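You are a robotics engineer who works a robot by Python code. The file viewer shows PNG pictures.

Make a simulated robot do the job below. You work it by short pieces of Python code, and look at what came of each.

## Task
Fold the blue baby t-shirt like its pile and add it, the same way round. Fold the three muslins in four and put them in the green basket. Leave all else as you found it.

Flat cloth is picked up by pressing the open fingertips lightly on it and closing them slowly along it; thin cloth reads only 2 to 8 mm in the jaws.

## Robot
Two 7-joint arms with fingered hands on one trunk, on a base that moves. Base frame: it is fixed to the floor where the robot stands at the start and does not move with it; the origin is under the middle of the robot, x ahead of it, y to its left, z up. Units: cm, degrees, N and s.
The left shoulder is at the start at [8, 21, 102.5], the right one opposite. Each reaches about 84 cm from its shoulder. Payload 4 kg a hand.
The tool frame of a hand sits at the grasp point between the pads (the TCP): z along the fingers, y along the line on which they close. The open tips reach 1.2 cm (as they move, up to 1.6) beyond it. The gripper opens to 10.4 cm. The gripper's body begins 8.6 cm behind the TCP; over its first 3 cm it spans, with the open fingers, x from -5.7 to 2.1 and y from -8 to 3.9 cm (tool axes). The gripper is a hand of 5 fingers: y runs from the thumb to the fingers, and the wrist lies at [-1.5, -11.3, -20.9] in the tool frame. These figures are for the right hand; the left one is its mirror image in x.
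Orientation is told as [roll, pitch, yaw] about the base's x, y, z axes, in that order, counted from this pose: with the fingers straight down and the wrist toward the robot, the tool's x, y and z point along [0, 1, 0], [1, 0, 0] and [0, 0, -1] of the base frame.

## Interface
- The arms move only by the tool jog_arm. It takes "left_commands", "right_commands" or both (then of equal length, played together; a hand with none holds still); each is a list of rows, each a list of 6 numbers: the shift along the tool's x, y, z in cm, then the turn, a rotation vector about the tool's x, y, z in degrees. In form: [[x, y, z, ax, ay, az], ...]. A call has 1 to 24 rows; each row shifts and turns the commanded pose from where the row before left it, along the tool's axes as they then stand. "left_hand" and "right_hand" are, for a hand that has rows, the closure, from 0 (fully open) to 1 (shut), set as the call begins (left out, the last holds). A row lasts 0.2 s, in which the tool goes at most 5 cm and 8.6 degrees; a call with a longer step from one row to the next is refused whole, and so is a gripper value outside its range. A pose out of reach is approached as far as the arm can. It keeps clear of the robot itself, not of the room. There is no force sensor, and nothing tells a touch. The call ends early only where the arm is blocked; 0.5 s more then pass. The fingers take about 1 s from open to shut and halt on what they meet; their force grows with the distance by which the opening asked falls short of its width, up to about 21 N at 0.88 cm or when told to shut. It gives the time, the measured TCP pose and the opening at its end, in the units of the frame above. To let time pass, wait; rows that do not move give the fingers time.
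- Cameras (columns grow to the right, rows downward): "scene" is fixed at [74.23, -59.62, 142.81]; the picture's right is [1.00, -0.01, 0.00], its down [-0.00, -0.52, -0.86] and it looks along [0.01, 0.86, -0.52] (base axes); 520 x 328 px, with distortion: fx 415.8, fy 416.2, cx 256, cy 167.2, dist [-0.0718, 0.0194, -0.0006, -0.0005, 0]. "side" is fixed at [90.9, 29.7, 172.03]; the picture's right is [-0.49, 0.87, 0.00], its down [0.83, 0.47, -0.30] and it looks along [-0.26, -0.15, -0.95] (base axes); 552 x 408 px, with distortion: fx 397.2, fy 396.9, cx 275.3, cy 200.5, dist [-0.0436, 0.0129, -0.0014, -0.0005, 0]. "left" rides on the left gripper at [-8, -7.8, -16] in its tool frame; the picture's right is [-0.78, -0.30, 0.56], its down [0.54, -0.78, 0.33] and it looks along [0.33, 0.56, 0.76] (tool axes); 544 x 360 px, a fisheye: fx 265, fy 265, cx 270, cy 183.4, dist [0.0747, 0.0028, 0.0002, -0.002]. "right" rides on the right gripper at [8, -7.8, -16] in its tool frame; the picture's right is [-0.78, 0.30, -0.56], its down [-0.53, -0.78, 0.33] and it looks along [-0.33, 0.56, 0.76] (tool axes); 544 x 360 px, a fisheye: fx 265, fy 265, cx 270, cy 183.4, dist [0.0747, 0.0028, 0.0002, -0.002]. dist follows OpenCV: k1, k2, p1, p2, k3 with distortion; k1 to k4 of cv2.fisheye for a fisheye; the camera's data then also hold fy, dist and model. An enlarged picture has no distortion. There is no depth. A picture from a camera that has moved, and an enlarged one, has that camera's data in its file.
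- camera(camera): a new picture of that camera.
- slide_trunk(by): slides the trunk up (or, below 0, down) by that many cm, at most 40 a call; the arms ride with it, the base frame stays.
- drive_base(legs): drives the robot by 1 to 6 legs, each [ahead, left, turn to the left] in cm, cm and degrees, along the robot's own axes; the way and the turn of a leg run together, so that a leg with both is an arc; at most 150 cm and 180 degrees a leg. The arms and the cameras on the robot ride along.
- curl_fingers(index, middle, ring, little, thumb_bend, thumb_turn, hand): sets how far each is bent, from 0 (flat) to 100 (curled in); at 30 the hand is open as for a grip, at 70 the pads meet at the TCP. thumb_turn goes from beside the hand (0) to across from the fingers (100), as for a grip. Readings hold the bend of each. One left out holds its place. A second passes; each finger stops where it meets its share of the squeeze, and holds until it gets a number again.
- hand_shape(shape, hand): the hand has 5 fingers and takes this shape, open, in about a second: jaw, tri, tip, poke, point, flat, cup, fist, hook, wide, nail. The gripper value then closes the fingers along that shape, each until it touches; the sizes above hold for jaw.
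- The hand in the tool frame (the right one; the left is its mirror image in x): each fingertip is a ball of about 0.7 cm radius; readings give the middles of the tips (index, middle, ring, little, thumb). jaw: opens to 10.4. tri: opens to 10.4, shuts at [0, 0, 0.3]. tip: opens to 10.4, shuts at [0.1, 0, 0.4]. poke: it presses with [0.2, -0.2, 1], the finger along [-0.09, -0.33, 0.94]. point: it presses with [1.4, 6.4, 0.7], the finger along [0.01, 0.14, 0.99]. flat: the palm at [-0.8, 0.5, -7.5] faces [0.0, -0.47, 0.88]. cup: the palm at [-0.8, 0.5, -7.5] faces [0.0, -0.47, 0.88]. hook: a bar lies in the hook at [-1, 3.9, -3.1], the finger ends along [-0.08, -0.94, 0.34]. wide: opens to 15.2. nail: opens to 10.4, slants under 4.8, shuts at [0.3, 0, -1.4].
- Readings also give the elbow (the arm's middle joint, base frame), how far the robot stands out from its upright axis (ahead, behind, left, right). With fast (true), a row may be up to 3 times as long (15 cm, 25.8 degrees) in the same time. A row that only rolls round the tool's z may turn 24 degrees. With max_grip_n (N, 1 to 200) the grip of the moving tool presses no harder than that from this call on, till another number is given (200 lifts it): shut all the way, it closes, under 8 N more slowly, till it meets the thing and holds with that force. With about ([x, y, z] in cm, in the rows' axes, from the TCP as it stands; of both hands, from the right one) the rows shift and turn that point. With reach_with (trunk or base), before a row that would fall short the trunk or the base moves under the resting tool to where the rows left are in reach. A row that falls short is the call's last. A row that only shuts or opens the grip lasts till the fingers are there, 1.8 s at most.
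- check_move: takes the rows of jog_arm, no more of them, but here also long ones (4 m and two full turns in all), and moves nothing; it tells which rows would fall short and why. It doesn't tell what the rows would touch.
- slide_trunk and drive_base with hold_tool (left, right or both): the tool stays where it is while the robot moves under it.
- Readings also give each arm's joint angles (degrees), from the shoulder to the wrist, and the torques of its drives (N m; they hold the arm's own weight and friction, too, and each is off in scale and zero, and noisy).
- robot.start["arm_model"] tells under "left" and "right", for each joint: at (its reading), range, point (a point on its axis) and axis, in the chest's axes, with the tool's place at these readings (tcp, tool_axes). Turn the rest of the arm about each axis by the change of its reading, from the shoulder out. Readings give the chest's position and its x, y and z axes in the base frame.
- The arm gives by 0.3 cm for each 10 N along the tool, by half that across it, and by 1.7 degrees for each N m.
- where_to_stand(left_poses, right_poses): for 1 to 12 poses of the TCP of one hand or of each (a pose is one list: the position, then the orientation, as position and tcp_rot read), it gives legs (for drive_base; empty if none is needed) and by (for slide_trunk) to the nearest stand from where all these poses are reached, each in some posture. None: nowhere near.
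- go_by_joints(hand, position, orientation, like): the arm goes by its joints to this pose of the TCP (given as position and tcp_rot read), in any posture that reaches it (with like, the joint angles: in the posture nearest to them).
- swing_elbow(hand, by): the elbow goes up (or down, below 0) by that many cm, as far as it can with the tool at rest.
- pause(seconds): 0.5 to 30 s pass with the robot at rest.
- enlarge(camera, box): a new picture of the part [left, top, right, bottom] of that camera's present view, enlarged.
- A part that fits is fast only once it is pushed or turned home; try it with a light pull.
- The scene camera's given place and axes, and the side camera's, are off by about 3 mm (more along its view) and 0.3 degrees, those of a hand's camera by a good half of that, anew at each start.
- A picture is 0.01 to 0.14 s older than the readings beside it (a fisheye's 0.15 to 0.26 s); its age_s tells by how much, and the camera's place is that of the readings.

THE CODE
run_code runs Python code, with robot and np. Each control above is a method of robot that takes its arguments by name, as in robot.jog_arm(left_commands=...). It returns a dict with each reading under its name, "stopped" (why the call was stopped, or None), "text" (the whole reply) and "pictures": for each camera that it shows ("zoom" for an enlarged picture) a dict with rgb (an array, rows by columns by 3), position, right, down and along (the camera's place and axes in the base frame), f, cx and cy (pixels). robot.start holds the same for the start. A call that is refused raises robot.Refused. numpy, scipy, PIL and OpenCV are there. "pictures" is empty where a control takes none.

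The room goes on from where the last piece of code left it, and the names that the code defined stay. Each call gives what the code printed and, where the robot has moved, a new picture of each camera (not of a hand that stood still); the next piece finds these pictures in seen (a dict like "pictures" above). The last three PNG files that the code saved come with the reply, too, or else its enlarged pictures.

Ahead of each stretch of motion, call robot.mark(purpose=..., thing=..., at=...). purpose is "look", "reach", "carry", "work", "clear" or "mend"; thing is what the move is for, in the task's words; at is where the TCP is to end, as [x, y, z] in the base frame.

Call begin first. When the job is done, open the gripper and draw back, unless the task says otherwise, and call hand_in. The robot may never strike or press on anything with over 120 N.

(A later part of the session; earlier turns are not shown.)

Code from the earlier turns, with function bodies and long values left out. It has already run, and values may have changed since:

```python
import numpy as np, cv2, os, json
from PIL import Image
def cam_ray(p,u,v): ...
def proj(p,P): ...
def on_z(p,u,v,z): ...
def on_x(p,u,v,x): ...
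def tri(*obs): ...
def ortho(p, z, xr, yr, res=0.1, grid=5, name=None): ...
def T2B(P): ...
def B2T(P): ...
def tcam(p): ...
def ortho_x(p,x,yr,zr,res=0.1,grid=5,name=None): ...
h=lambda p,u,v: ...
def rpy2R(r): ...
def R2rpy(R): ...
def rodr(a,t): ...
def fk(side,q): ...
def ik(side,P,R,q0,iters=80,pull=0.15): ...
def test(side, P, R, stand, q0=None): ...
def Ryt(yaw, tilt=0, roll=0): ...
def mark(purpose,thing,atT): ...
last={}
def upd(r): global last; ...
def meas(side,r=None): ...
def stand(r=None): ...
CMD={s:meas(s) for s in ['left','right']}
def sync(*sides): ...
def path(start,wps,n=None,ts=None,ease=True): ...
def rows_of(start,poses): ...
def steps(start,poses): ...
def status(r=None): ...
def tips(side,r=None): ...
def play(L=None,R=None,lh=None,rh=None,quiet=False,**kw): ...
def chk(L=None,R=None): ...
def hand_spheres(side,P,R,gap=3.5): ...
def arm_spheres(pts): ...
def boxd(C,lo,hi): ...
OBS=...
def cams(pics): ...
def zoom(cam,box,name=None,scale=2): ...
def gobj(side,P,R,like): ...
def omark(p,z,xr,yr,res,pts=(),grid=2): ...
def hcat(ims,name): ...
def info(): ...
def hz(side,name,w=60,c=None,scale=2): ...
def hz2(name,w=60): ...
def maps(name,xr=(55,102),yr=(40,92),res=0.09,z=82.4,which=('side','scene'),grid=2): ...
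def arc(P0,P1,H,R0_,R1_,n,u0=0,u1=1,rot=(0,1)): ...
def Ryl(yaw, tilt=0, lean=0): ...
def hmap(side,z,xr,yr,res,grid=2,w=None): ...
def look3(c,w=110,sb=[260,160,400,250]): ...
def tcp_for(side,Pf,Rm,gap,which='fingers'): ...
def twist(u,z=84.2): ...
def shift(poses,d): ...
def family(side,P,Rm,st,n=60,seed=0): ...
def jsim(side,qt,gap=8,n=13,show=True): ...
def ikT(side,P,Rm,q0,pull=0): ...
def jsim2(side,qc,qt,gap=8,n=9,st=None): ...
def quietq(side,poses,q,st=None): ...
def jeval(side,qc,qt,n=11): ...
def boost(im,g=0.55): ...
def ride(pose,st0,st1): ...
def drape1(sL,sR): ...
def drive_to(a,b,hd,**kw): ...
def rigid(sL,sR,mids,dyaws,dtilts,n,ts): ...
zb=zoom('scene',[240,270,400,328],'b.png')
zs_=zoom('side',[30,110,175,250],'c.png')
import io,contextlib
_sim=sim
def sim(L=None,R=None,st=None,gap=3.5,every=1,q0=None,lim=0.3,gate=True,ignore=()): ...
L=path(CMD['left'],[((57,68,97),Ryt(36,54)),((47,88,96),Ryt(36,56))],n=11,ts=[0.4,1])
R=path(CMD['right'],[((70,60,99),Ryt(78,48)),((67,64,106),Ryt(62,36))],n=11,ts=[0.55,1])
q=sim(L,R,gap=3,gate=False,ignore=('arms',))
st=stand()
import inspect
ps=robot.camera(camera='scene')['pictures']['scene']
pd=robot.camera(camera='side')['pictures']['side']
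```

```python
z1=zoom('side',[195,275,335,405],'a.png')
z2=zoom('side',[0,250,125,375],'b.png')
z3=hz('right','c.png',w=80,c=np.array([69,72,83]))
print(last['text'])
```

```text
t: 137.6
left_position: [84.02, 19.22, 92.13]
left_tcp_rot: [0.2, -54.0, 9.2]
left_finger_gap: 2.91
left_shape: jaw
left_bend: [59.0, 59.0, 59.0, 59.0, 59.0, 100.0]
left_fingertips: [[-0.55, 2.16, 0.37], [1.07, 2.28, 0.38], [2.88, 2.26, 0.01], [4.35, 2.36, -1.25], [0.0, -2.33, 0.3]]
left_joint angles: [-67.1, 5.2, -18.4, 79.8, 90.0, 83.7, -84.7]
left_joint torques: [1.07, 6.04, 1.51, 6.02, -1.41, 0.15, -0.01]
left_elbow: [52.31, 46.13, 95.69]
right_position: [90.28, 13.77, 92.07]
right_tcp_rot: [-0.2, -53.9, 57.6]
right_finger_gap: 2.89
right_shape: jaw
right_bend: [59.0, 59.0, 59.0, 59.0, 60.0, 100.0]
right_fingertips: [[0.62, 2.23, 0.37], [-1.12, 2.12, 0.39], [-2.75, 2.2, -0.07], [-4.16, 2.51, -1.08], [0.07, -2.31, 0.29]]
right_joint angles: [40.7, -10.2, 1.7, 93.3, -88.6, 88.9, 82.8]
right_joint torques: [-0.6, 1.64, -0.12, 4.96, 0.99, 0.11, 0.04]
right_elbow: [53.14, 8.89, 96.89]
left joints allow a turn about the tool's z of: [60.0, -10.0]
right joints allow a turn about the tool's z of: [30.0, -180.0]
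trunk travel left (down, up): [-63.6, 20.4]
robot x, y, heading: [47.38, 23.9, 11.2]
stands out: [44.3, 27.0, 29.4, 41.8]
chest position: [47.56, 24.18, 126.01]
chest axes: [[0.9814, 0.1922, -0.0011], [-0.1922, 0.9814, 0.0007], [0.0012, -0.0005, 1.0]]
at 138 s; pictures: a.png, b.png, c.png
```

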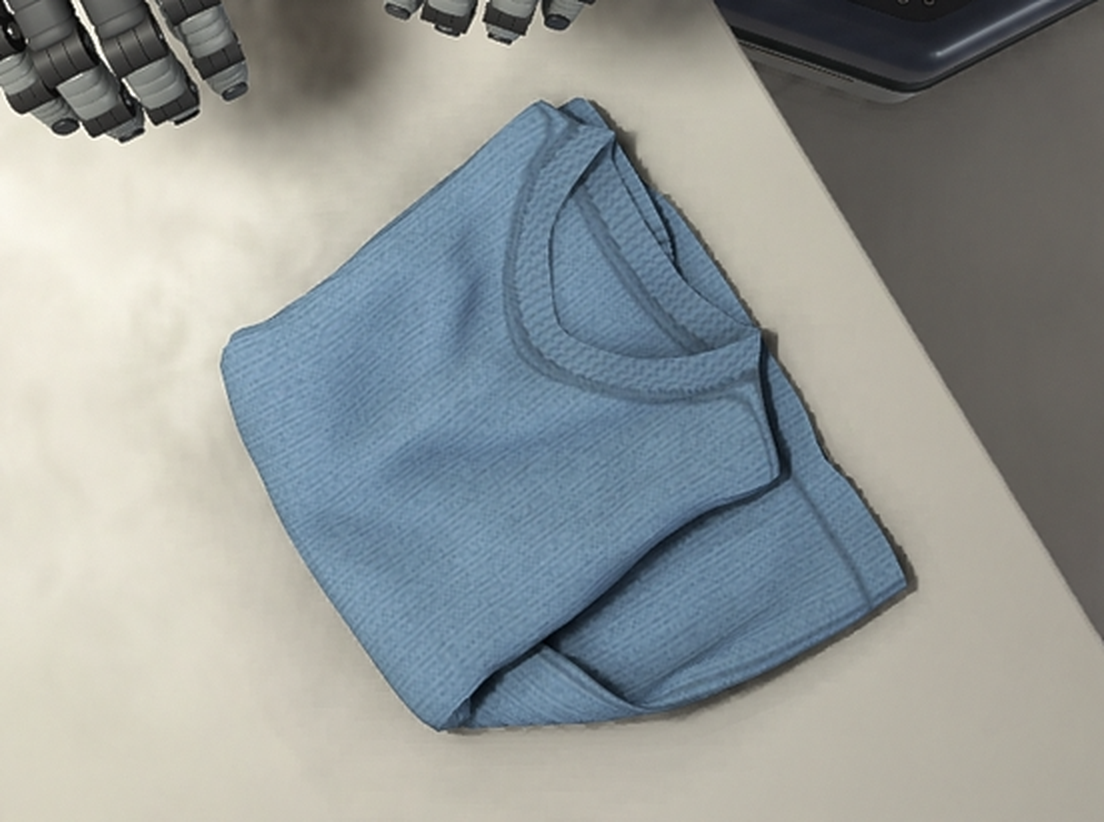

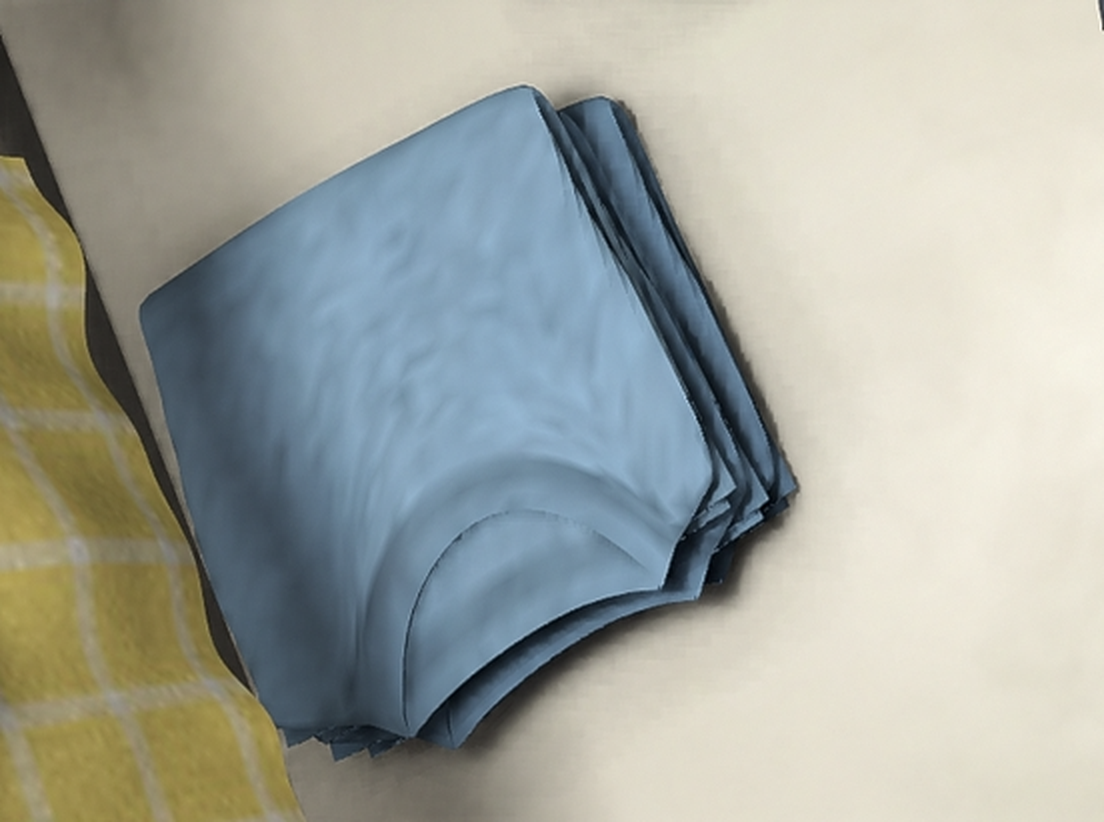

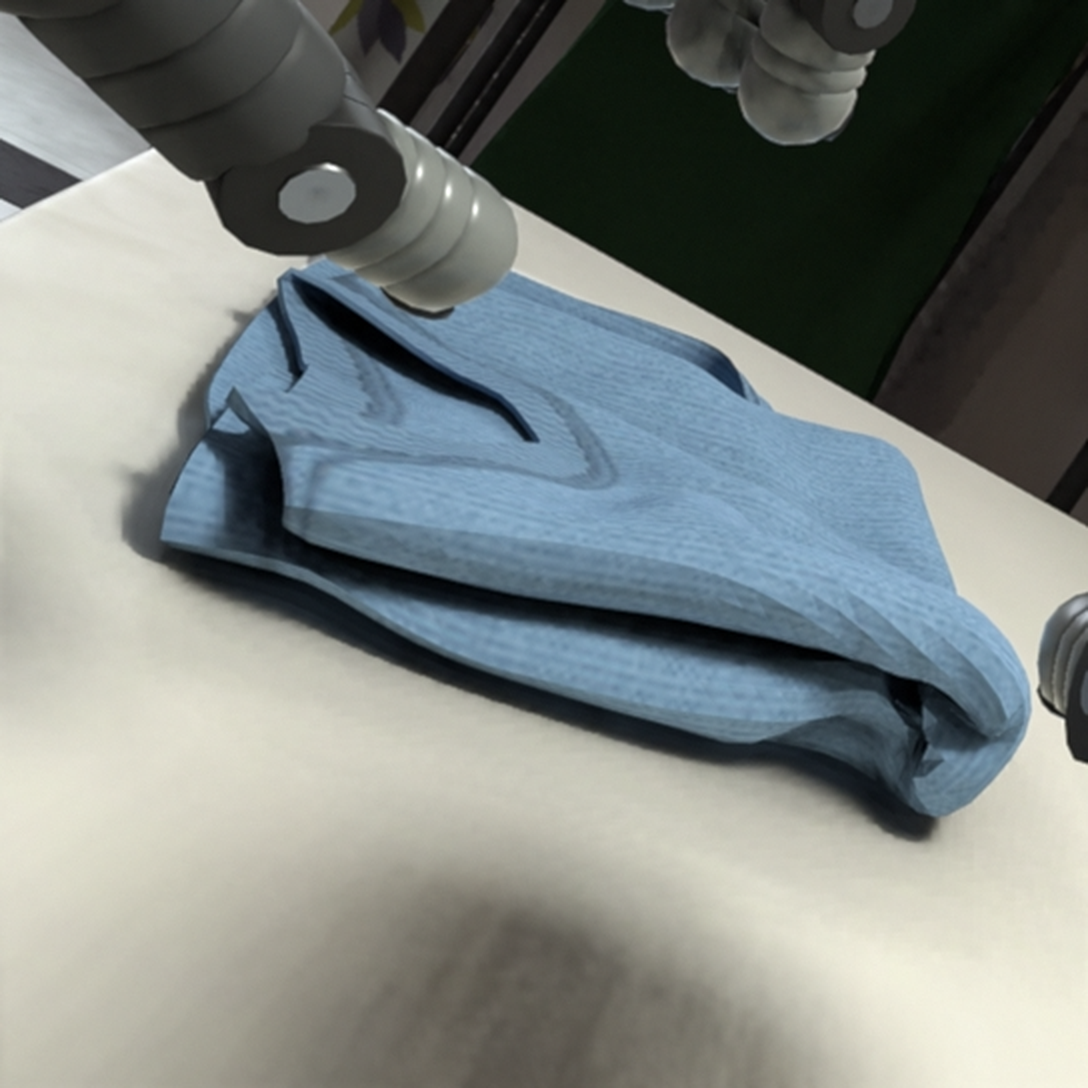

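```python
np.set_printoptions(linewidth=200,suppress=True,precision=1)
def Rroll(phi,yaw=0,pitch=0):
    # left hand, tool z along +a (pitch>0: tips down); phi=0 palm-up, 180 palm-down, rolling clockwise seen from the robot
    return rodr([0,0,1],np.radians(yaw))@rodr([0,1,0],np.radians(pitch))@rodr([1,0,0],np.radians(phi-180))@Ryt(0,90)
print(Rroll(0).round(1),Rroll(90).round(1))
st0=stand(); qL=np.array(last['left_joint angles']); qR=np.array(last['right_joint angles'])
def trace(side,poses,q,st,every=3,pull=0.05):
    Rz=rodr([0,0,1],np.radians(st[2])); o=np.array([st[0],st[1],st[3]])
    for i,(P,Rm) in enumerate(poses):
        q,ep,er,mg,pts=ik(side,Rz.T@(P-o),Rz.T@Rm,q,iters=20,pull=pull); pts=pts@Rz.T+o
        if every and (i%every==0 or i==len(poses)-1): print('  ',side[0],i,P.round(1),'q',q.round(0),'mg',round(mg),'err',round(ep+er,1),'elb',pts[3].round(0),'wr',pts[5].round(0))
    return q
for st in [(6,50,0,118)]:
    sL=ride(CMD['left'],st0,st); sR=ride(CMD['right'],st0,st); print(st,sL[0],sR[0])
    bF=66.5
    L=path(sL,[((46,55,88),Rroll(95,0,15)),((50,bF,82.3),Rroll(0,0,0))],24)
    q=trace('left',L,qL,st,4)
    L2=[(np.array([53.7,bF-7.5*u,82.3]),Rroll(min(190,u*300),0,min(20,u*30))) for u in np.linspace(0,1,25)]
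    q=trace('left',L2,q,st,3)
    L3=path(L2[-1],[((50,56,83),Ryt(25,65)),((55,55,82.7),Ryt(30,55)),((59,64,85),Ryt(-15,48)),((68,68,85),Ryt(-60,45))],24)
    q=trace('left',L3,q,st,3)
    Rp=Ryt(75,22); Pp=np.array([69.5,69,84.3])-Rp@np.array([-1.8,10.6,-1.9])
    R1=path(sR,[(Pp+[0,0,5],Rp),(Pp,Rp),(Pp+[-8,-15.3,0],Rp)],24)
    q=trace('right',R1,qR,st,3)
```

```text
[[ 0.  0.  1.]
 [-1.  0. -0.]
 [-0. -1.  0.]] [[ 0.  0.  1.]
 [ 0.  1. -0.]
 [-1.  0. -0.]]
(6, 50, 0, 118) [41.  38.3 84. ] [45.8 31.4 83.9]
   l 0 [41.2 39.2 84.4] q [-66.   4. -18.  80.  89.  85. -80.] mg 30 err 0.0 elb [15. 71. 88.] wr [18. 41. 87.]
   l 4 [42.8 44.4 86.3] q [-63.   2. -17.  83.  87.  93. -59.] mg 22 err 0.0 elb [14. 72. 88.] wr [19. 42. 87.]
   l 8 [44.7 51.  87.7] q [-60.   2. -14.  86.  92. 102. -31.] mg 13 err 0.0 elb [14. 72. 88.] wr [22. 43. 89.]
   l 12 [46.7 57.  87.9] q [-55.  -0.  -9.  96. 105. 101.  -3.] mg 14 err 0.0 elb [13. 73. 88.] wr [26. 46. 93.]
   l 16 [48.3 61.9 86.3] q [-47. -10.  -3. 110. 124.  83.  20.] mg 32 err 0.0 elb [ 9. 76. 89.] wr [28. 54. 96.]
   l 20 [49.5 65.2 83.9] q [-38. -20.   4. 115. 142.  59.  35.] mg 22 err 0.0 elb [ 4. 78. 90.] wr [29. 61. 95.]
   l 23 [50.  66.5 82.3] q [-36. -24.  10. 114. 153.  45.  40.] mg 11 err 0.0 elb [ 2. 79. 91.] wr [29. 65. 94.]
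   l 0 [53.7 66.5 82.3] q [-38. -16.  16. 109. 159.  46.  33.] mg 5 err 0.0 elb [ 5. 77. 90.] wr [33. 65. 94.]
   l 3 [53.7 65.6 82.3] q [-43.  -8.   7. 100. 127.  67.  26.] mg 37 err 0.0 elb [ 9. 75. 89.] wr [33. 57. 92.]
   l 6 [53.7 64.6 82.3] q [-47.  -4.   4.  86. 104.  78.  12.] mg 37 err 0.0 elb [11. 74. 88.] wr [33. 53. 87.]
   l 9 [53.7 63.7 82.3] q [-47.  -4.   4.  76.  83.  79.  -5.] mg 36 err 0.0 elb [11. 74. 88.] wr [32. 54. 81.]
   l 12 [53.7 62.8 82.3] q [-47.  -9.   8.  73.  60.  70. -23.] mg 45 err 0.0 elb [ 9. 76. 89.] wr [31. 58. 78.]
   l 15 [53.7 61.8 82.3] q [-49. -17.  17.  80.  37.  50. -37.] mg 49 err 0.0 elb [ 6. 79. 90.] wr [30. 65. 79.]
   l 18 [53.7 60.9 82.3] q [-48. -17.  16.  82.  37.  47. -40.] mg 49 err 0.0 elb [ 6. 79. 90.] wr [30. 64. 79.]
   l 21 [53.7 59.9 82.3] q [-48. -17.  15.  81.  38.  48. -41.] mg 49 err 0.0 elb [ 6. 78. 90.] wr [30. 63. 79.]
   l 24 [53.7 59.  82.3] q [-47. -16.  13.  81.  39.  48. -43.] mg 50 err 0.0 elb [ 7. 78. 90.] wr [30. 62. 79.]
   l 0 [52.7 58.7 82.5] q [-45. -16.   8.  82.  45.  52. -49.] mg 50 err 0.0 elb [ 7. 78. 90.] wr [29. 61. 79.]
   l 3 [50.4 57.4 82.9] q [-42. -12.  -7.  81.  62.  68. -64.] mg 47 err 0.0 elb [ 8. 76. 89.] wr [27. 55. 80.]
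   l 6 [50.2 55.8 83. ] q [-43.   1. -17.  74.  79.  88. -74.] mg 27 err 0.0 elb [13. 72. 88.] wr [28. 47. 82.]
   l 9 [56.3 56.  83. ] q [-36.   3. -12.  81.  87.  68. -83.] mg 47 err 0.0 elb [14. 72. 88.] wr [34. 49. 86.]
   l 12 [57.8 61.1 84.5] q [-24. -12.   3.  98.  89.  20. -88.] mg 49 err 0.0 elb [ 7. 74. 89.] wr [34. 63. 89.]
   l 15 [59.9 64.8 85. ] q [ -86.  -28.   66.   96.  136.   -1. -110.] mg 21 err 0.0 elb [11. 86. 92.] wr [39. 75. 91.]
   l 18 [63.1 66.7 85. ] q [-107.  -38.   89.   79.  131.  -29.  -97.] mg 0 err 0.0 elb [17. 89. 94.] wr [46. 82. 91.]
   l 21 [66.3 67.7 85. ] q [-107.  -49.   94.   61.  146.  -47. -104.] mg 0 err 25.6 elb [18. 93. 98.] wr [48. 95. 92.]
   l 23 [68. 68. 85.] q [-107.  -54.   93.   53.  151.  -56. -107.] mg 0 err 36.5 elb [ 19.  95. 100.] wr [ 47. 101.  92.]
   r 0 [47.2 33.5 83.9] q [ 38. -10.  -1.  93. -90.  84.  83.] mg 31 err 0.0 elb [ 8. 33. 89.] wr [32. 15. 88.]
   r 3 [52.3 41.1 83.9] q [ 29.  -4. -13.  92. -96.  68.  89.] mg 47 err 0.0 elb [10. 30. 88.] wr [39. 22. 90.]
   r 6 [57.9 49.5 83.9] q [  18.   11.  -24.   83. -103.   53.  102.] mg 61 err 0.0 elb [17. 27. 88.] wr [47. 30. 92.]
   r 9 [62.7 56.6 83.8] q [   7.   30.  -30.   67. -106.   49.  112.] mg 58 err 0.0 elb [27. 26. 91.] wr [55. 37. 95.]
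   r 12 [65.2 60.4 83.7] q [  -1.   45.  -33.   50. -104.   53.  114.] mg 48 err 0.0 elb [34. 28. 96.] wr [61. 42. 98.]
   r 15 [65.4 60.6 78.6] q [ -5.  48. -32.  36. -98.  52. 103.] mg 34 err 0.0 elb [35. 30. 97.] wr [62. 43. 94.]
   r 18 [63.3 56.7 78.6] q [   3.   42.  -35.   48. -102.   56.  106.] mg 46 err 0.0 elb [32. 27. 95.] wr [60. 39. 94.]
   r 21 [59.6 49.6 78.6] q [  18.   33.  -38.   63. -106.   65.  106.] mg 50 err 0.0 elb [28. 23. 92.] wr [56. 32. 94.]
   r 23 [57.4 45.4 78.6] q [  27.   28.  -38.   69. -107.   71.  104.] mg 44 err 0.0 elb [25. 22. 91.] wr [54. 27. 94.]
at 138 s; pictures: none, as the robot has not moved
```

```python
def chk_at(st,L=None,R=None):
    s0=stand()
    f=lambda ps:[ride(p,st,s0) for p in ps] if ps else None
    chk(f(L),f(R))
st=(11,52,3,126)
sL=ride(CMD['left'],st0,st); sR=ride(CMD['right'],st0,st); print(st,sL[0],sR[0])
bF=66.5
L=path(sL,[((47,56,88),Rroll(100,-8,10)),((50,bF,82.3),Rroll(0,0,0))],24)
q=trace('left',L,qL,st,4)
L2=[(np.array([53.7,bF-7.5*u,82.3]),Rroll(min(190,u*300),0,min(20,u*30))) for u in np.linspace(0,1,25)]
q=trace('left',L2,q,st,4)
L3=path(L2[-1],[((50,56,83),Ryt(25,65)),((55,55,82.7),Ryt(30,55))],8)
q=trace('left',L3,q,st,3)
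Rp=Ryt(65,22); Pp=np.array([69.5,68,84.3])-Rp@np.array([-1.8,10.6,-1.9])
R1=path(sR,[(Pp+[0,0,5],Rp),(Pp,Rp),(Pp+[-8,-15.3,0],Rp)],24)
q=trace('right',R1,qR,st,3)
chk_at(st,L[1::2]+L2[2::3]+L3[1::2],R1[1::2])
```

```text
(11, 52, 3, 126) [46.5 42.1 92. ] [51.7 35.5 91.9]
   l 0 [46.5 43.  91.8] q [-66.   4. -18.  79.  89.  84. -79.] mg 31 err 0.0 elb [18. 73. 96.] wr [23. 44. 95.]
   l 4 [46.6 47.7 90.7] q [-64.   0. -18.  77.  86.  91. -50.] mg 24 err 0.0 elb [17. 75. 96.] wr [23. 46. 91.]
   l 8 [46.8 53.4 89. ] q [-61.  -2. -18.  74.  91.  99. -13.] mg 16 err 0.0 elb [17. 76. 96.] wr [24. 48. 89.]
   l 12 [47.3 58.6 86.9] q [-56.  -6. -17.  80. 102.  95.  22.] mg 20 err 0.0 elb [15. 78. 96.] wr [25. 50. 90.]
   l 16 [48.3 62.8 84.9] q [-49. -16. -11.  93. 113.  75.  46.] mg 40 err 0.0 elb [11. 81. 98.] wr [27. 56. 93.]
   l 20 [49.4 65.4 83.2] q [-43. -24.  -4.  99. 123.  52.  61.] mg 41 err 0.0 elb [ 7. 82. 99.] wr [28. 62. 94.]
   l 23 [50.  66.5 82.3] q [-41. -27.   1. 100. 130.  39.  68.] mg 34 err 0.0 elb [  6.  83. 100.] wr [29. 65. 94.]
   l 0 [53.7 66.5 82.3] q [-43. -21.   7.  97. 137.  37.  60.] mg 27 err 0.0 elb [ 8. 81. 99.] wr [33. 65. 94.]
   l 4 [53.7 65.2 82.3] q [-47.  -7.  -4.  81. 114.  73.  41.] mg 42 err 0.0 elb [14. 77. 97.] wr [33. 56. 90.]
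   l 8 [53.7 64.  82.3] q [-50.   0.  -7.  59.  92.  89.  17.] mg 26 err 0.0 elb [17. 75. 96.] wr [32. 53. 83.]
   l 12 [53.7 62.8 82.3] q [-47.  -3.  -5.  51.  62.  85. -13.] mg 30 err 0.0 elb [15. 76. 96.] wr [31. 58. 78.]
   l 16 [53.7 61.5 82.3] q [-45. -13.   5.  62.  34.  64. -35.] mg 51 err 0.0 elb [11. 79. 97.] wr [30. 65. 79.]
   l 20 [53.7 60.2 82.3] q [-45. -12.   3.  62.  36.  64. -37.] mg 51 err 0.0 elb [11. 79. 97.] wr [30. 64. 79.]
   l 24 [53.7 59.  82.3] q [-45. -11.   1.  61.  37.  65. -38.] mg 50 err 0.0 elb [12. 78. 97.] wr [30. 62. 79.]
   l 0 [52.6 58.6 82.5] q [-44. -11.  -5.  61.  44.  69. -43.] mg 46 err 0.0 elb [12. 78. 97.] wr [29. 61. 79.]
   l 3 [50.1 56.9 83. ] q [-45.  -1. -24.  57.  73.  91. -57.] mg 24 err 0.0 elb [16. 76. 96.] wr [27. 52. 81.]
   l 6 [52.9 55.3 82.8] q [-49.  11. -25.  52.  94.  98. -63.] mg 17 err 0.0 elb [21. 71. 96.] wr [31. 45. 84.]
   l 7 [55.  55.  82.7] q [-49.  14. -23.  51.  96.  95. -65.] mg 20 err 0.0 elb [22. 70. 97.] wr [34. 44. 85.]
   r 0 [52.6 37.4 91.9] q [ 39. -10.  -1.  94. -90.  85.  83.] mg 30 err 0.0 elb [14. 36. 97.] wr [39. 18. 96.]
   r 3 [56.  44.3 91.5] q [ 31.  -8. -11.  95. -97.  69.  89.] mg 46 err 0.0 elb [14. 34. 97.] wr [43. 25. 97.]
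   r 6 [59.8 51.9 90.2] q [  22.    1.  -22.   90. -107.   54.  100.] mg 57 err 0.0 elb [19. 31. 96.] wr [48. 33. 99.]
   r 9 [62.8 57.9 87.6] q [  13.   14.  -30.   79. -115.   46.  114.] mg 49 err 0.0 elb [25. 29. 97.] wr [54. 39. 99.]
   r 12 [64.  60.5 83.9] q [   7.   24.  -33.   67. -119.   46.  120.] mg 45 err 0.0 elb [31. 29. 98.] wr [57. 43. 99.]
   r 15 [63.8 60.2 78.6] q [   6.   25.  -33.   57. -110.   41.  109.] mg 54 err 0.0 elb [31. 30. 98.] wr [57. 43. 94.]
   r 18 [61.5 55.6 78.6] q [  15.   17.  -33.   65. -114.   48.  106.] mg 50 err 0.0 elb [27. 29. 97.] wr [55. 38. 94.]
   r 21 [58.  49.1 78.6] q [  28.    8.  -30.   75. -117.   61.   98.] mg 47 err 0.0 elb [22. 29. 96.] wr [52. 32. 94.]
   r 23 [56.  45.2 78.6] q [  34.    4.  -27.   78. -118.   69.   93.] mg 46 err 0.0 elb [20. 30. 96.] wr [50. 28. 94.]
every row is in reach
left fingertips at the last pose, as now bent (base frame): [[92.2, 33.8, 84.3], [91.2, 35.2, 84.3], [89.9, 36.3, 84.6], [88.3, 37.0, 85.4], [89.8, 32.7, 80.7]]
right fingertips at the last pose, as now bent (base frame): [[93.1, 26.2, 79.2], [94.7, 25.6, 79.1], [96.3, 25.1, 79.5], [97.6, 24.4, 80.7], [92.5, 22.0, 77.6]]
at 138 s; pictures: scene, side
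```

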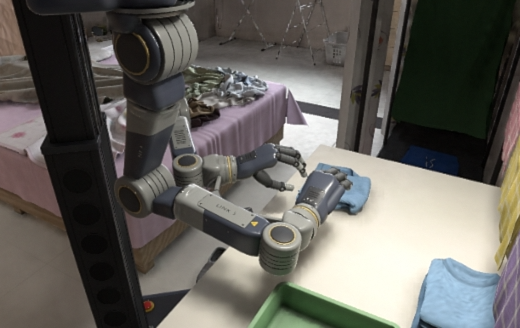

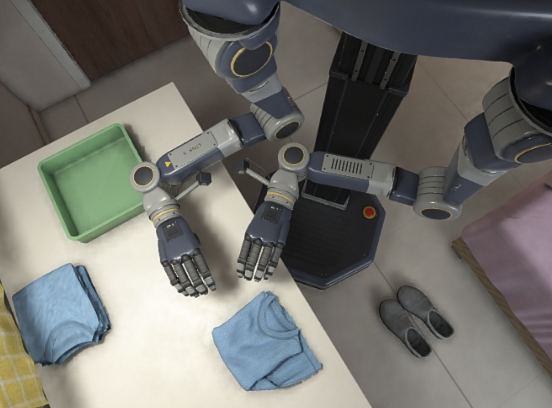

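```python
S1=(11,51,3,126)
for u in np.linspace(0,1,7):
    s=tuple(np.array(st0)*(1-u)+np.array(S1)*u)
    C,rr=hand_spheres('right',*ride(CMD['right'],st0,s),3); print(round((boxd(C,*OBS['basket'])-rr).min(),1),end=' ')
mark('mend','blue baby t-shirt',ride(CMD['right'],st0,S1)[0])
drive_to(*S1[:3])
upd(robot.hand_shape(shape='flat',hand='right')); sync(); status(); print(last['right_fingertips'],last['right_bend'],last['right_shape'])
maps('a.png',xr=(50,90),yr=(40,92),res=0.08)
```

```text
1.3 2.8 6.3 8.7 10.6 12.6 17.0 t 140.8 stopped None stand [ 11.1  50.8   2.8 126.2]
 left: P [46.41 40.83 92.11] rpy [  0.2 -54.    1. ] err [0. 0. 0.] 0.0 gap 2.91 q [-67.   5. -18.  80.  90.  84. -85.] elb [18.7 72.  96.1]
 right: P [51.65 34.52 92.12] rpy [ -0.2 -54.   49.2] err [0. 0. 0.] 0.0 gap 9.58 q [ 41. -10.   2.  93. -88.  89.  83.] elb [14.  35.  96.9]
[[1.09, 9.18, -1.99], [-1.04, 10.27, -1.52], [-3.21, 9.14, -1.74], [-5.33, 7.12, -3.06], [4.5, 5.46, -4.58]] [5.0, 4.0, 6.0, 8.0, 72.0, 20.0] flat
at 141 s; pictures: scene, right, left, side, a.png
```

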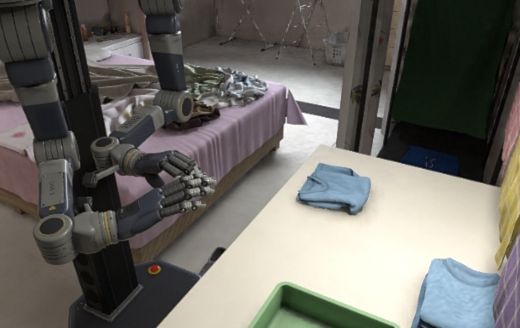

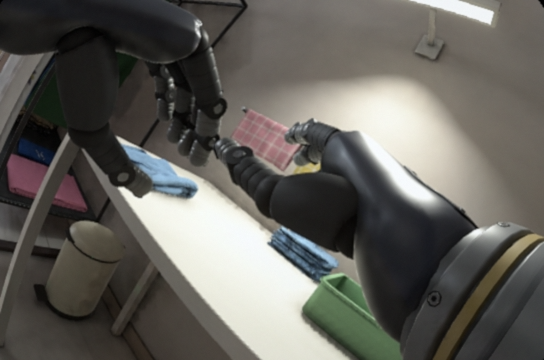

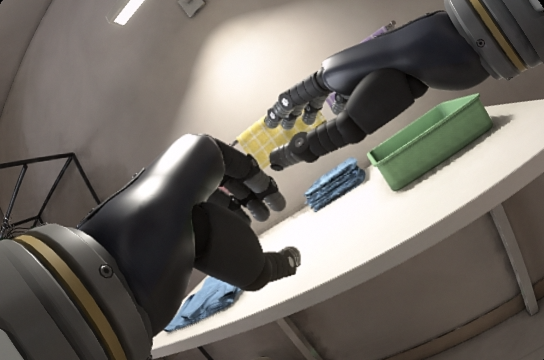

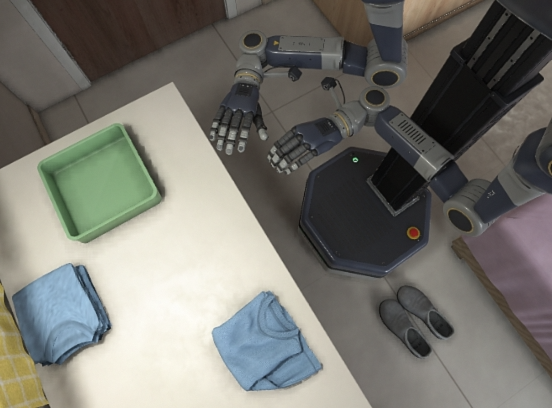

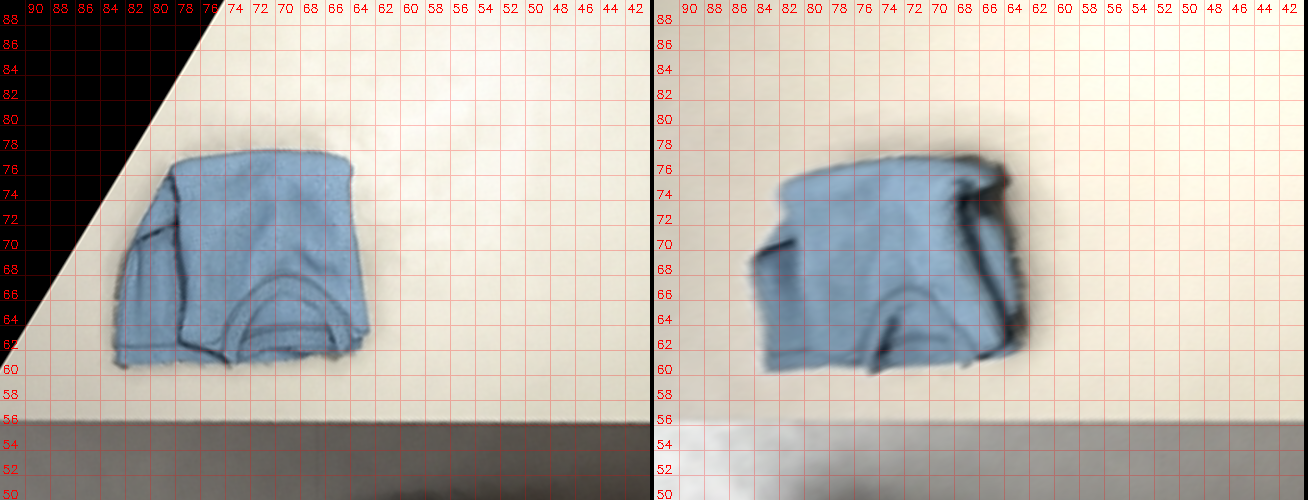

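```python
_hs=hand_spheres
SHAPE={'left':'jaw','right':'flat'}
FT=np.array([[1.09, 9.18, -1.99], [-1.04, 10.27, -1.52], [-3.21, 9.14, -1.74], [-5.33, 7.12, -3.06], [4.5, 5.46, -4.58]])
def hand_spheres(side,P,R,gap=3.5):
    if SHAPE[side]=='jaw': return _hs(side,P,R,gap)
    S=[(tuple(t),0.75) for t in FT]+[((3,1.5,-6.3),1.3),((1,-2.8,-8.5),2.0),((0.9,5.5,-5),1.1),((-1.5,5.8,-5),1.1),((-4.3,4.6,-5.5),1.1),
       ((0,1.5,-8.8),1.8),((-3.4,1.5,-8.8),1.8),((-1.7,-2.5,-11.5),4.0),((-1.5,-6.5,-16),4.2),((-1.5,-11.3,-20.9),4.8),((8,-7.8,-17),3.0),((4,-9.5,-19),2.0)]
    C=np.array([c for c,_ in S],float); rr=np.array([r for _,r in S])
    if side=='left': C[:,0]*=-1
    return C@R.T+P,rr
Rp=Ryt(66,18); Pp=np.array([69.0,69.0,83.65])-Rp@FT[1]; print(Pp,(FT@Rp.T+Pp).round(2))
n=26
Lp=path(CMD['left'],[((46.5,55,88),Rroll(115,-8,15)),((49,66.5,82.3),Rroll(0,0,0))],n)
Rr=path(CMD['right'],[(Pp+[-4,-9,9],Ryt(62,28)),(Pp+[0,0,3.0],Rp),(Pp,Rp)],n,ts=[0.5,0.8,1])
print(steps(CMD['left'],Lp),steps(CMD['right'],Rr))
q=sim(Lp,Rr,gap=3,gate=False); chk(Lp,Rr)
```

```text
[64.3 60.9 79. ] [[66.6 68.8 83.8]
 [69.  69.  83.7]
 [70.5 67.1 83.5]
 [71.5 64.1 84.1]
 [61.7 66.2 85.1]]
(np.float64(1.69), np.float64(8.96)) (np.float64(2.32), np.float64(2.86))
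{'left margin': (16.5, 9), 'right table': (2.2, 25), 'arms': (-0.2, 0)} {'left': array([-23., -30.,  -7., 101., 130.,  30.,  59.]), 'right': array([   4.,   30.,  -40.,   54., -113.,   39.,  118.])}
every row is in reach
left fingertips at the last pose, as now bent (base frame): [[75.9, 34.5, 80.1], [75.1, 33.0, 80.1], [73.9, 31.7, 80.1], [72.1, 31.0, 79.9], [75.5, 34.0, 84.6]]
right fingertips at the last pose, as now bent (base frame): [[91.7, 27.6, 83.7], [93.9, 26.5, 83.6], [94.2, 24.1, 83.4], [93.7, 21.0, 84.1], [86.1, 27.6, 85.0]]
at 141 s; pictures: scene, side
```

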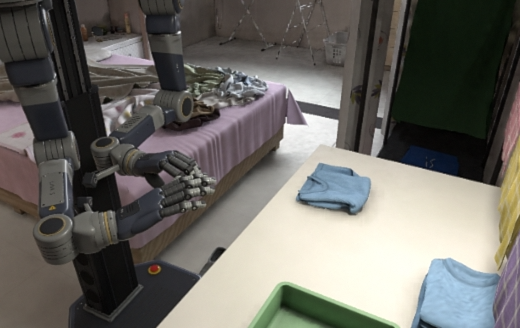

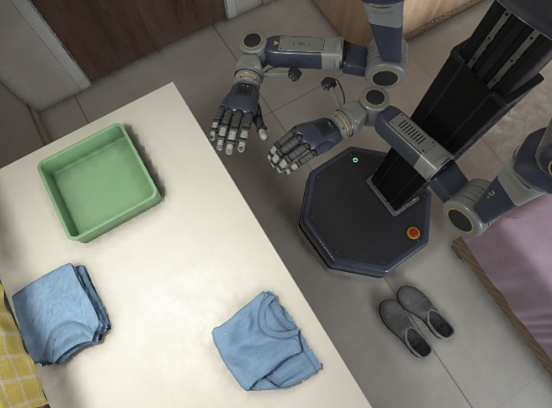

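```python
Lp=path(CMD['left'],[((46.0,55,88),Rroll(112,-8,15)),((49,66.5,82.3),Rroll(0,0,0))],29)
Rr=[CMD['right']]*2+path(CMD['right'],[(Pp+[-3,-11,10],Ryt(62,28)),(Pp+[0,0,3.0],Rp),(Pp,Rp)],27,ts=[0.5,0.8,1])
def armclr(L,R,gap=3):
    out=[]
    for l,r in zip(L,R):
        C,rr=hand_spheres('left',*l,gap); C2,r2=hand_spheres('right',*r,gap); out.append(round(float((np.linalg.norm(C[:,None]-C2[None],axis=2)-rr[:,None]-r2[None]).min()),1))
    return out
print(armclr([CMD['left']],[CMD['right']]),armclr(Lp,Rr),steps(CMD['left'],Lp))
assert min(armclr(Lp,Rr))>-0.3
mark('mend','blue baby t-shirt',Pp)
play(Lp,Rr); info()
maps('a.png',xr=(50,90),yr=(50,92),res=0.08)
```

```text
[2.1] [3.0, 3.6, 4.4, 5.2, 6.1, 7.0, 8.0, 9.0, 10.0, 11.0, 11.9, 12.9, 13.6, 13.7, 13.7, 13.7, 13.3, 12.8, 12.3, 11.9, 11.3, 11.2, 11.3, 11.1, 10.9, 10.8, 10.7, 10.7, 10.6] (np.float64(1.47), np.float64(8.04))
t 148.1 stopped None stand [ 11.1  50.9   2.8 126.1]
 left: P [49.03 66.45 82.27] rpy [101.1  89.8 -78.9] err [ 0.03 -0.05 -0.03] 0.2 gap 2.91 q [-51. -30.   6. 102. 129.  41.  75.] elb [  6.6  84.7 101.3]
 right: P [64.24 60.87 79.11] rpy [ -0.1 -18.1  66.3] err [-0.03 -0.06  0.08] 0.3 gap 0.01 q [  -2.   27.  -27.   56. -119.   43.  116.] elb [31.9 30.4 98.9]
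left tips [[49.41 66.99 80.11] [49.42 65.37 79.99] [49.05 63.56 80.02] [49.33 66.45 84.6 ]] bend [59.0, 59.0, 59.0, 59.0, 59.0, 100.0] tq [0.29, -0.95, 1.91, 6.5, -0.72, -0.24, 0.03]
right tips [[66.47 69.02 84.43] [69.07 69.15 84.26] [70.64 67.42 84.42] [62.04 66.05 85.33]] bend [0.0, 0.0, 0.0, 0.0, 32.0, 0.0] tq [-0.63, 8.58, 1.26, 5.55, 0.48, -0.63, 0.05]
at 148 s; pictures: scene, right, left, side, a.png
```

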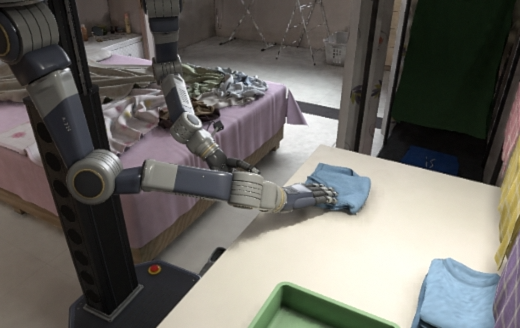

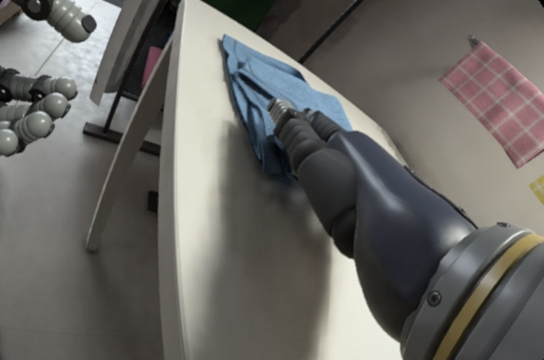

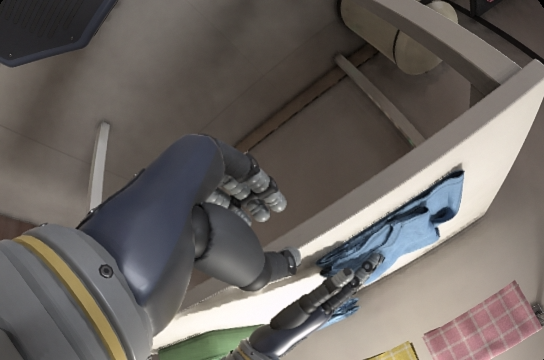

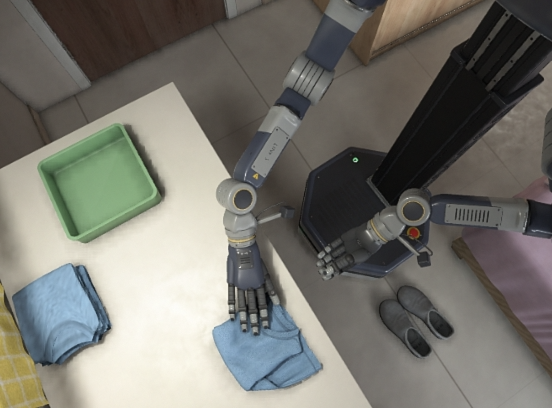

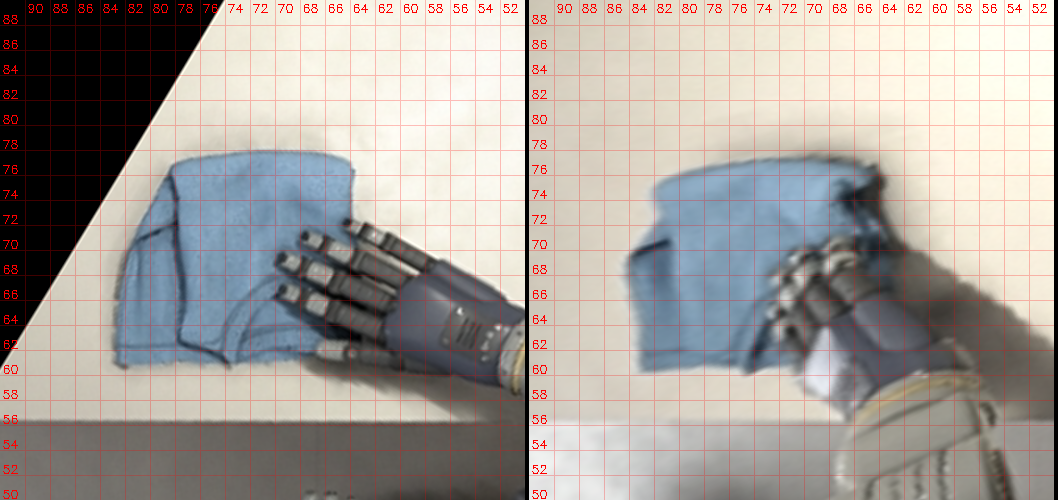

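```python
print(last['right_fingertips'])
a=hz('left',None,60,c=np.array([66,66,84])); b=hz('right',None,70,c=np.array([66,66,84])); hcat([np.ascontiguousarray(np.rot90(a['rgb'],2)),b['rgb']],'a.png')
s=zoom('scene',[250,150,390,240],'b.png')
```

```text
[[1.22, 9.6, -2.46], [-1.1, 10.65, -1.93], [-3.24, 9.8, -2.38], [-5.45, 7.43, -3.66], [4.08, 5.6, -4.72]]
at 148 s; pictures: a.png, b.png
```

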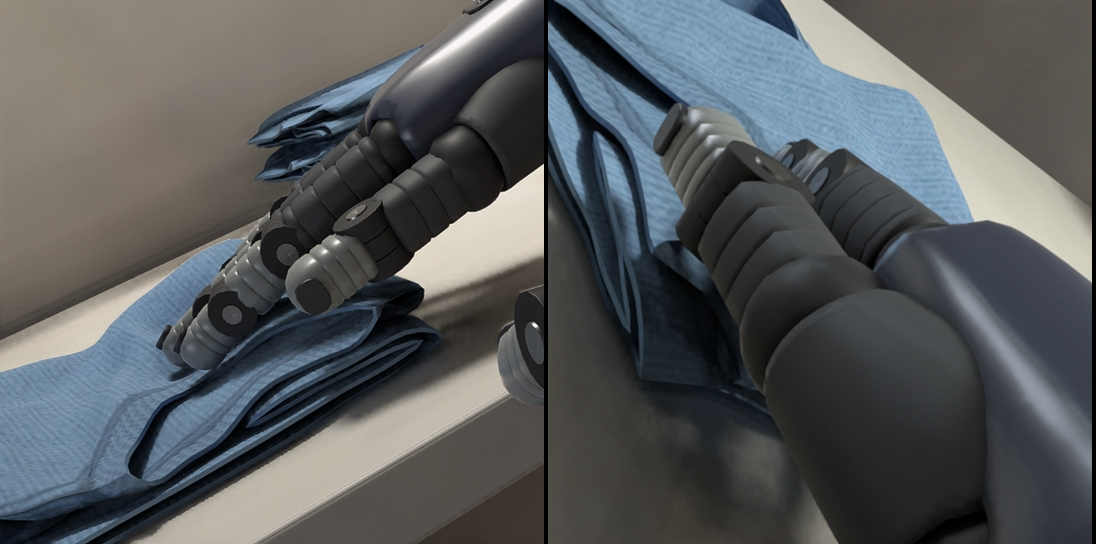

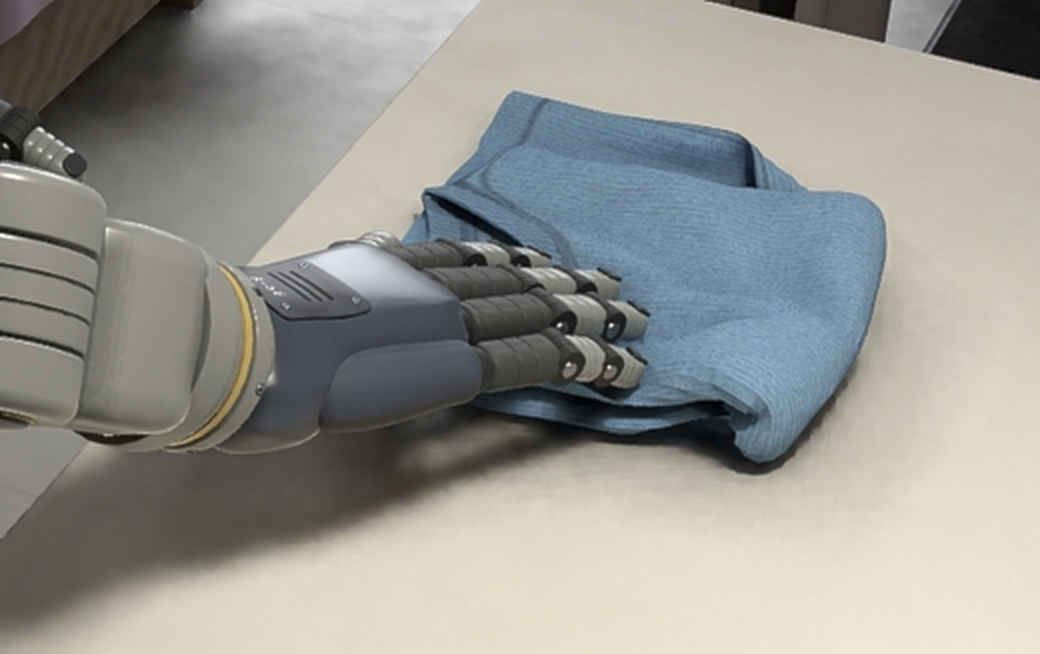

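```python
FT=np.array(last['right_fingertips'])
P1=Pp+[0,0,-0.6]; P2=P1+[-7.8,-15.3,0]
Rr=[(Pp+[0,0,-0.35],Rp),(P1,Rp)]+path((P1,Rp),[(P2,Rp)],12)
q=sim(None,Rr,gap=3)
mark('mend','blue baby t-shirt',P2)
play(None,Rr); info()
maps('a.png',xr=(46,80),yr=(40,76),res=0.06)
a=hz('left',None,90,c=np.array([55,62,83])); b=hz('right',None,70,c=np.array([55,60,83])); hcat([np.ascontiguousarray(np.rot90(a['rgb'],2)),b['rgb']],'b.png')
```

```text
{'right table': (1.6, 9)} {'left': array([-43., -30.,   2., 102., 129.,  38.,  71.]), 'right': array([  39.,    7.,  -38.,   78., -122.,   65.,  100.])}
t 151.3 stopped None stand [ 11.   50.8   2.8 126.1]
 left: P [49.01 66.42 82.28] rpy [112.4  89.9 -67.8] err [ 0.01 -0.08 -0.02] 0.2 gap 2.91 q [-51. -30.   6. 102. 129.  41.  75.] elb [  6.5  84.6 100.9]
 right: P [56.34 45.42 78.52] rpy [  0.  -18.1  66.3] err [-0.13 -0.21  0.09] 0.3 gap 0.01 q [  22.    6.  -19.   79. -123.   68.   98.] elb [20.8 29.2 95.9]
left tips [[49.39 66.97 80.12] [49.39 65.35 80.  ] [49.02 63.54 80.02] [49.31 66.43 84.61]] bend [59.0, 59.0, 59.0, 59.0, 59.0, 100.0] tq [0.55, 0.04, 2.08, 6.01, -0.66, -0.19, -0.03]
right tips [[58.65 53.65 83.81] [61.19 53.63 83.72] [62.76 51.97 83.83] [54.16 50.59 84.75]] bend [0.0, 0.0, 0.0, 0.0, 32.0, 0.0] tq [-0.68, 4.8, 0.59, 4.6, 0.38, -0.24, 0.12]
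at 152 s; pictures: scene, right, left, side, a.png, b.png
```

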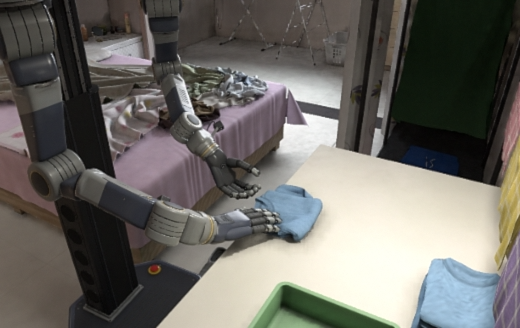

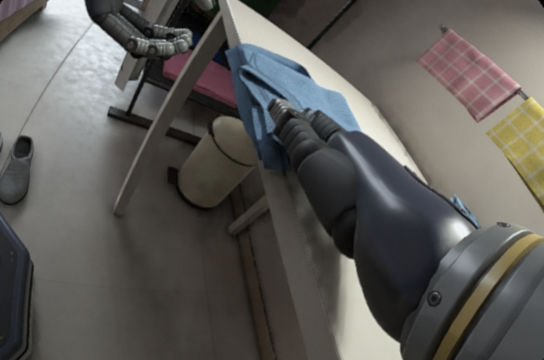

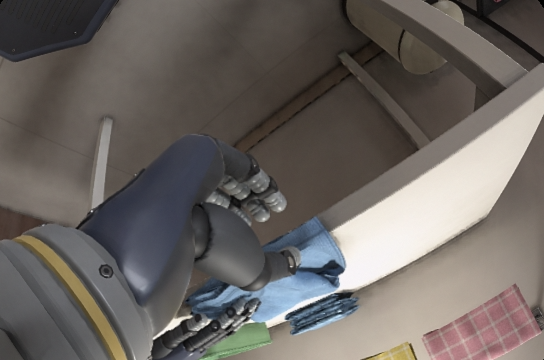

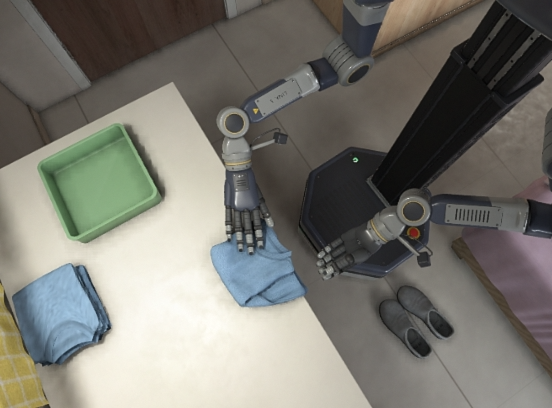

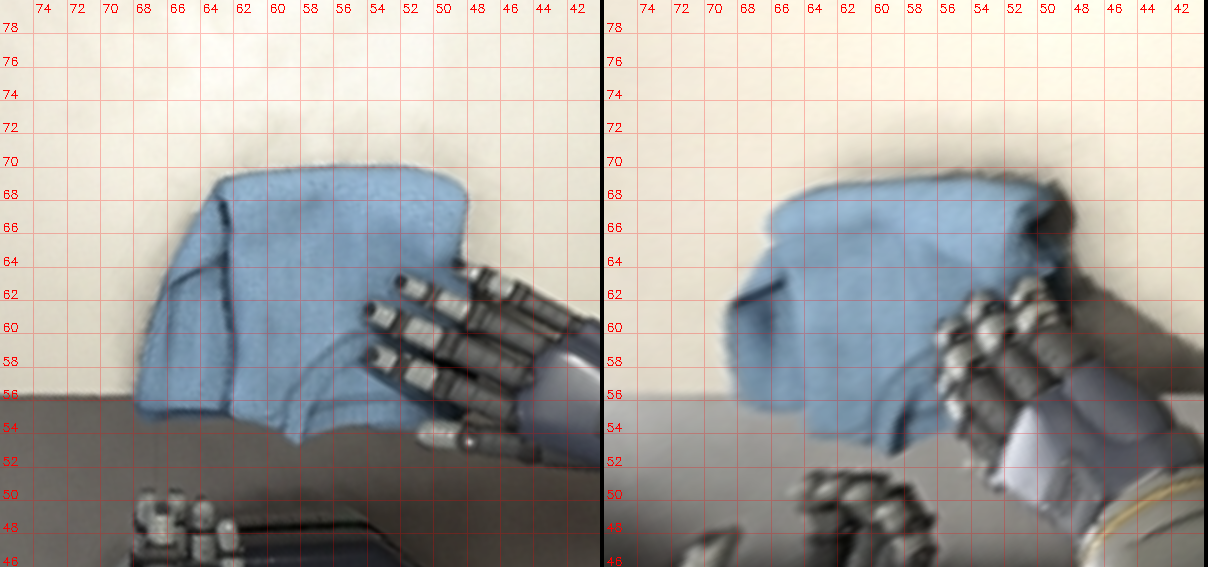

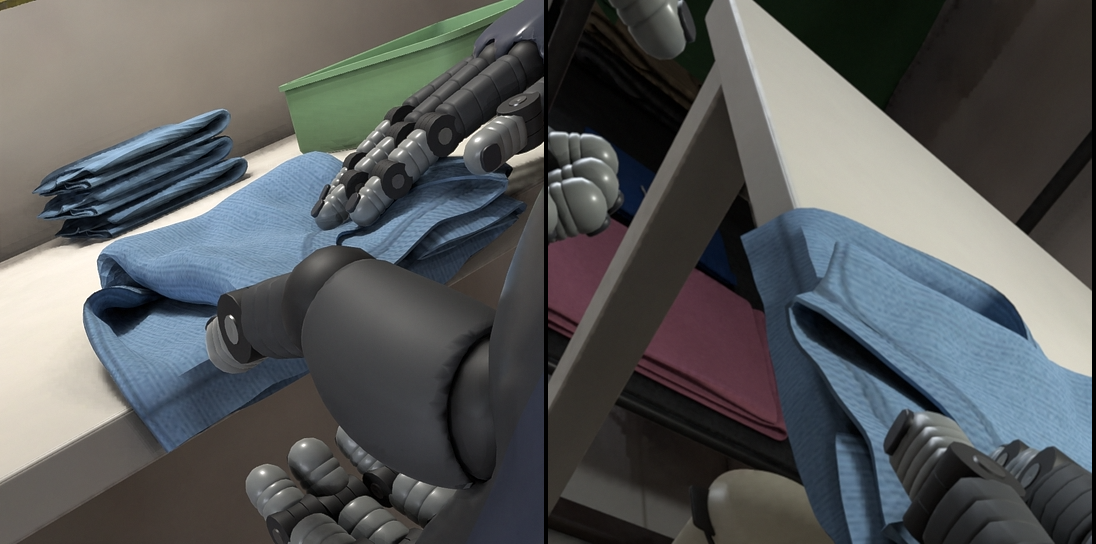

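```python
print('corner',tri((a,375,93),(b,194,238)))
a2=hz('left',None,50,c=np.array([56,65,82])); b2=hz('right',None,40,c=np.array([56,63,82]))
Image.fromarray(np.ascontiguousarray(np.rot90(a2['rgb'],2))).resize((1088,1088),Image.LANCZOS).save('a.png')
Image.fromarray(b2['rgb']).resize((1088,1088),Image.LANCZOS).save('b.png')
s=zoom('scene',[225,160,335,250],'c.png')
```

```text
corner (array([54.7, 68.1, 80.3]), [0.04, 0.04])
at 152 s; pictures: a.png, b.png, c.png
```

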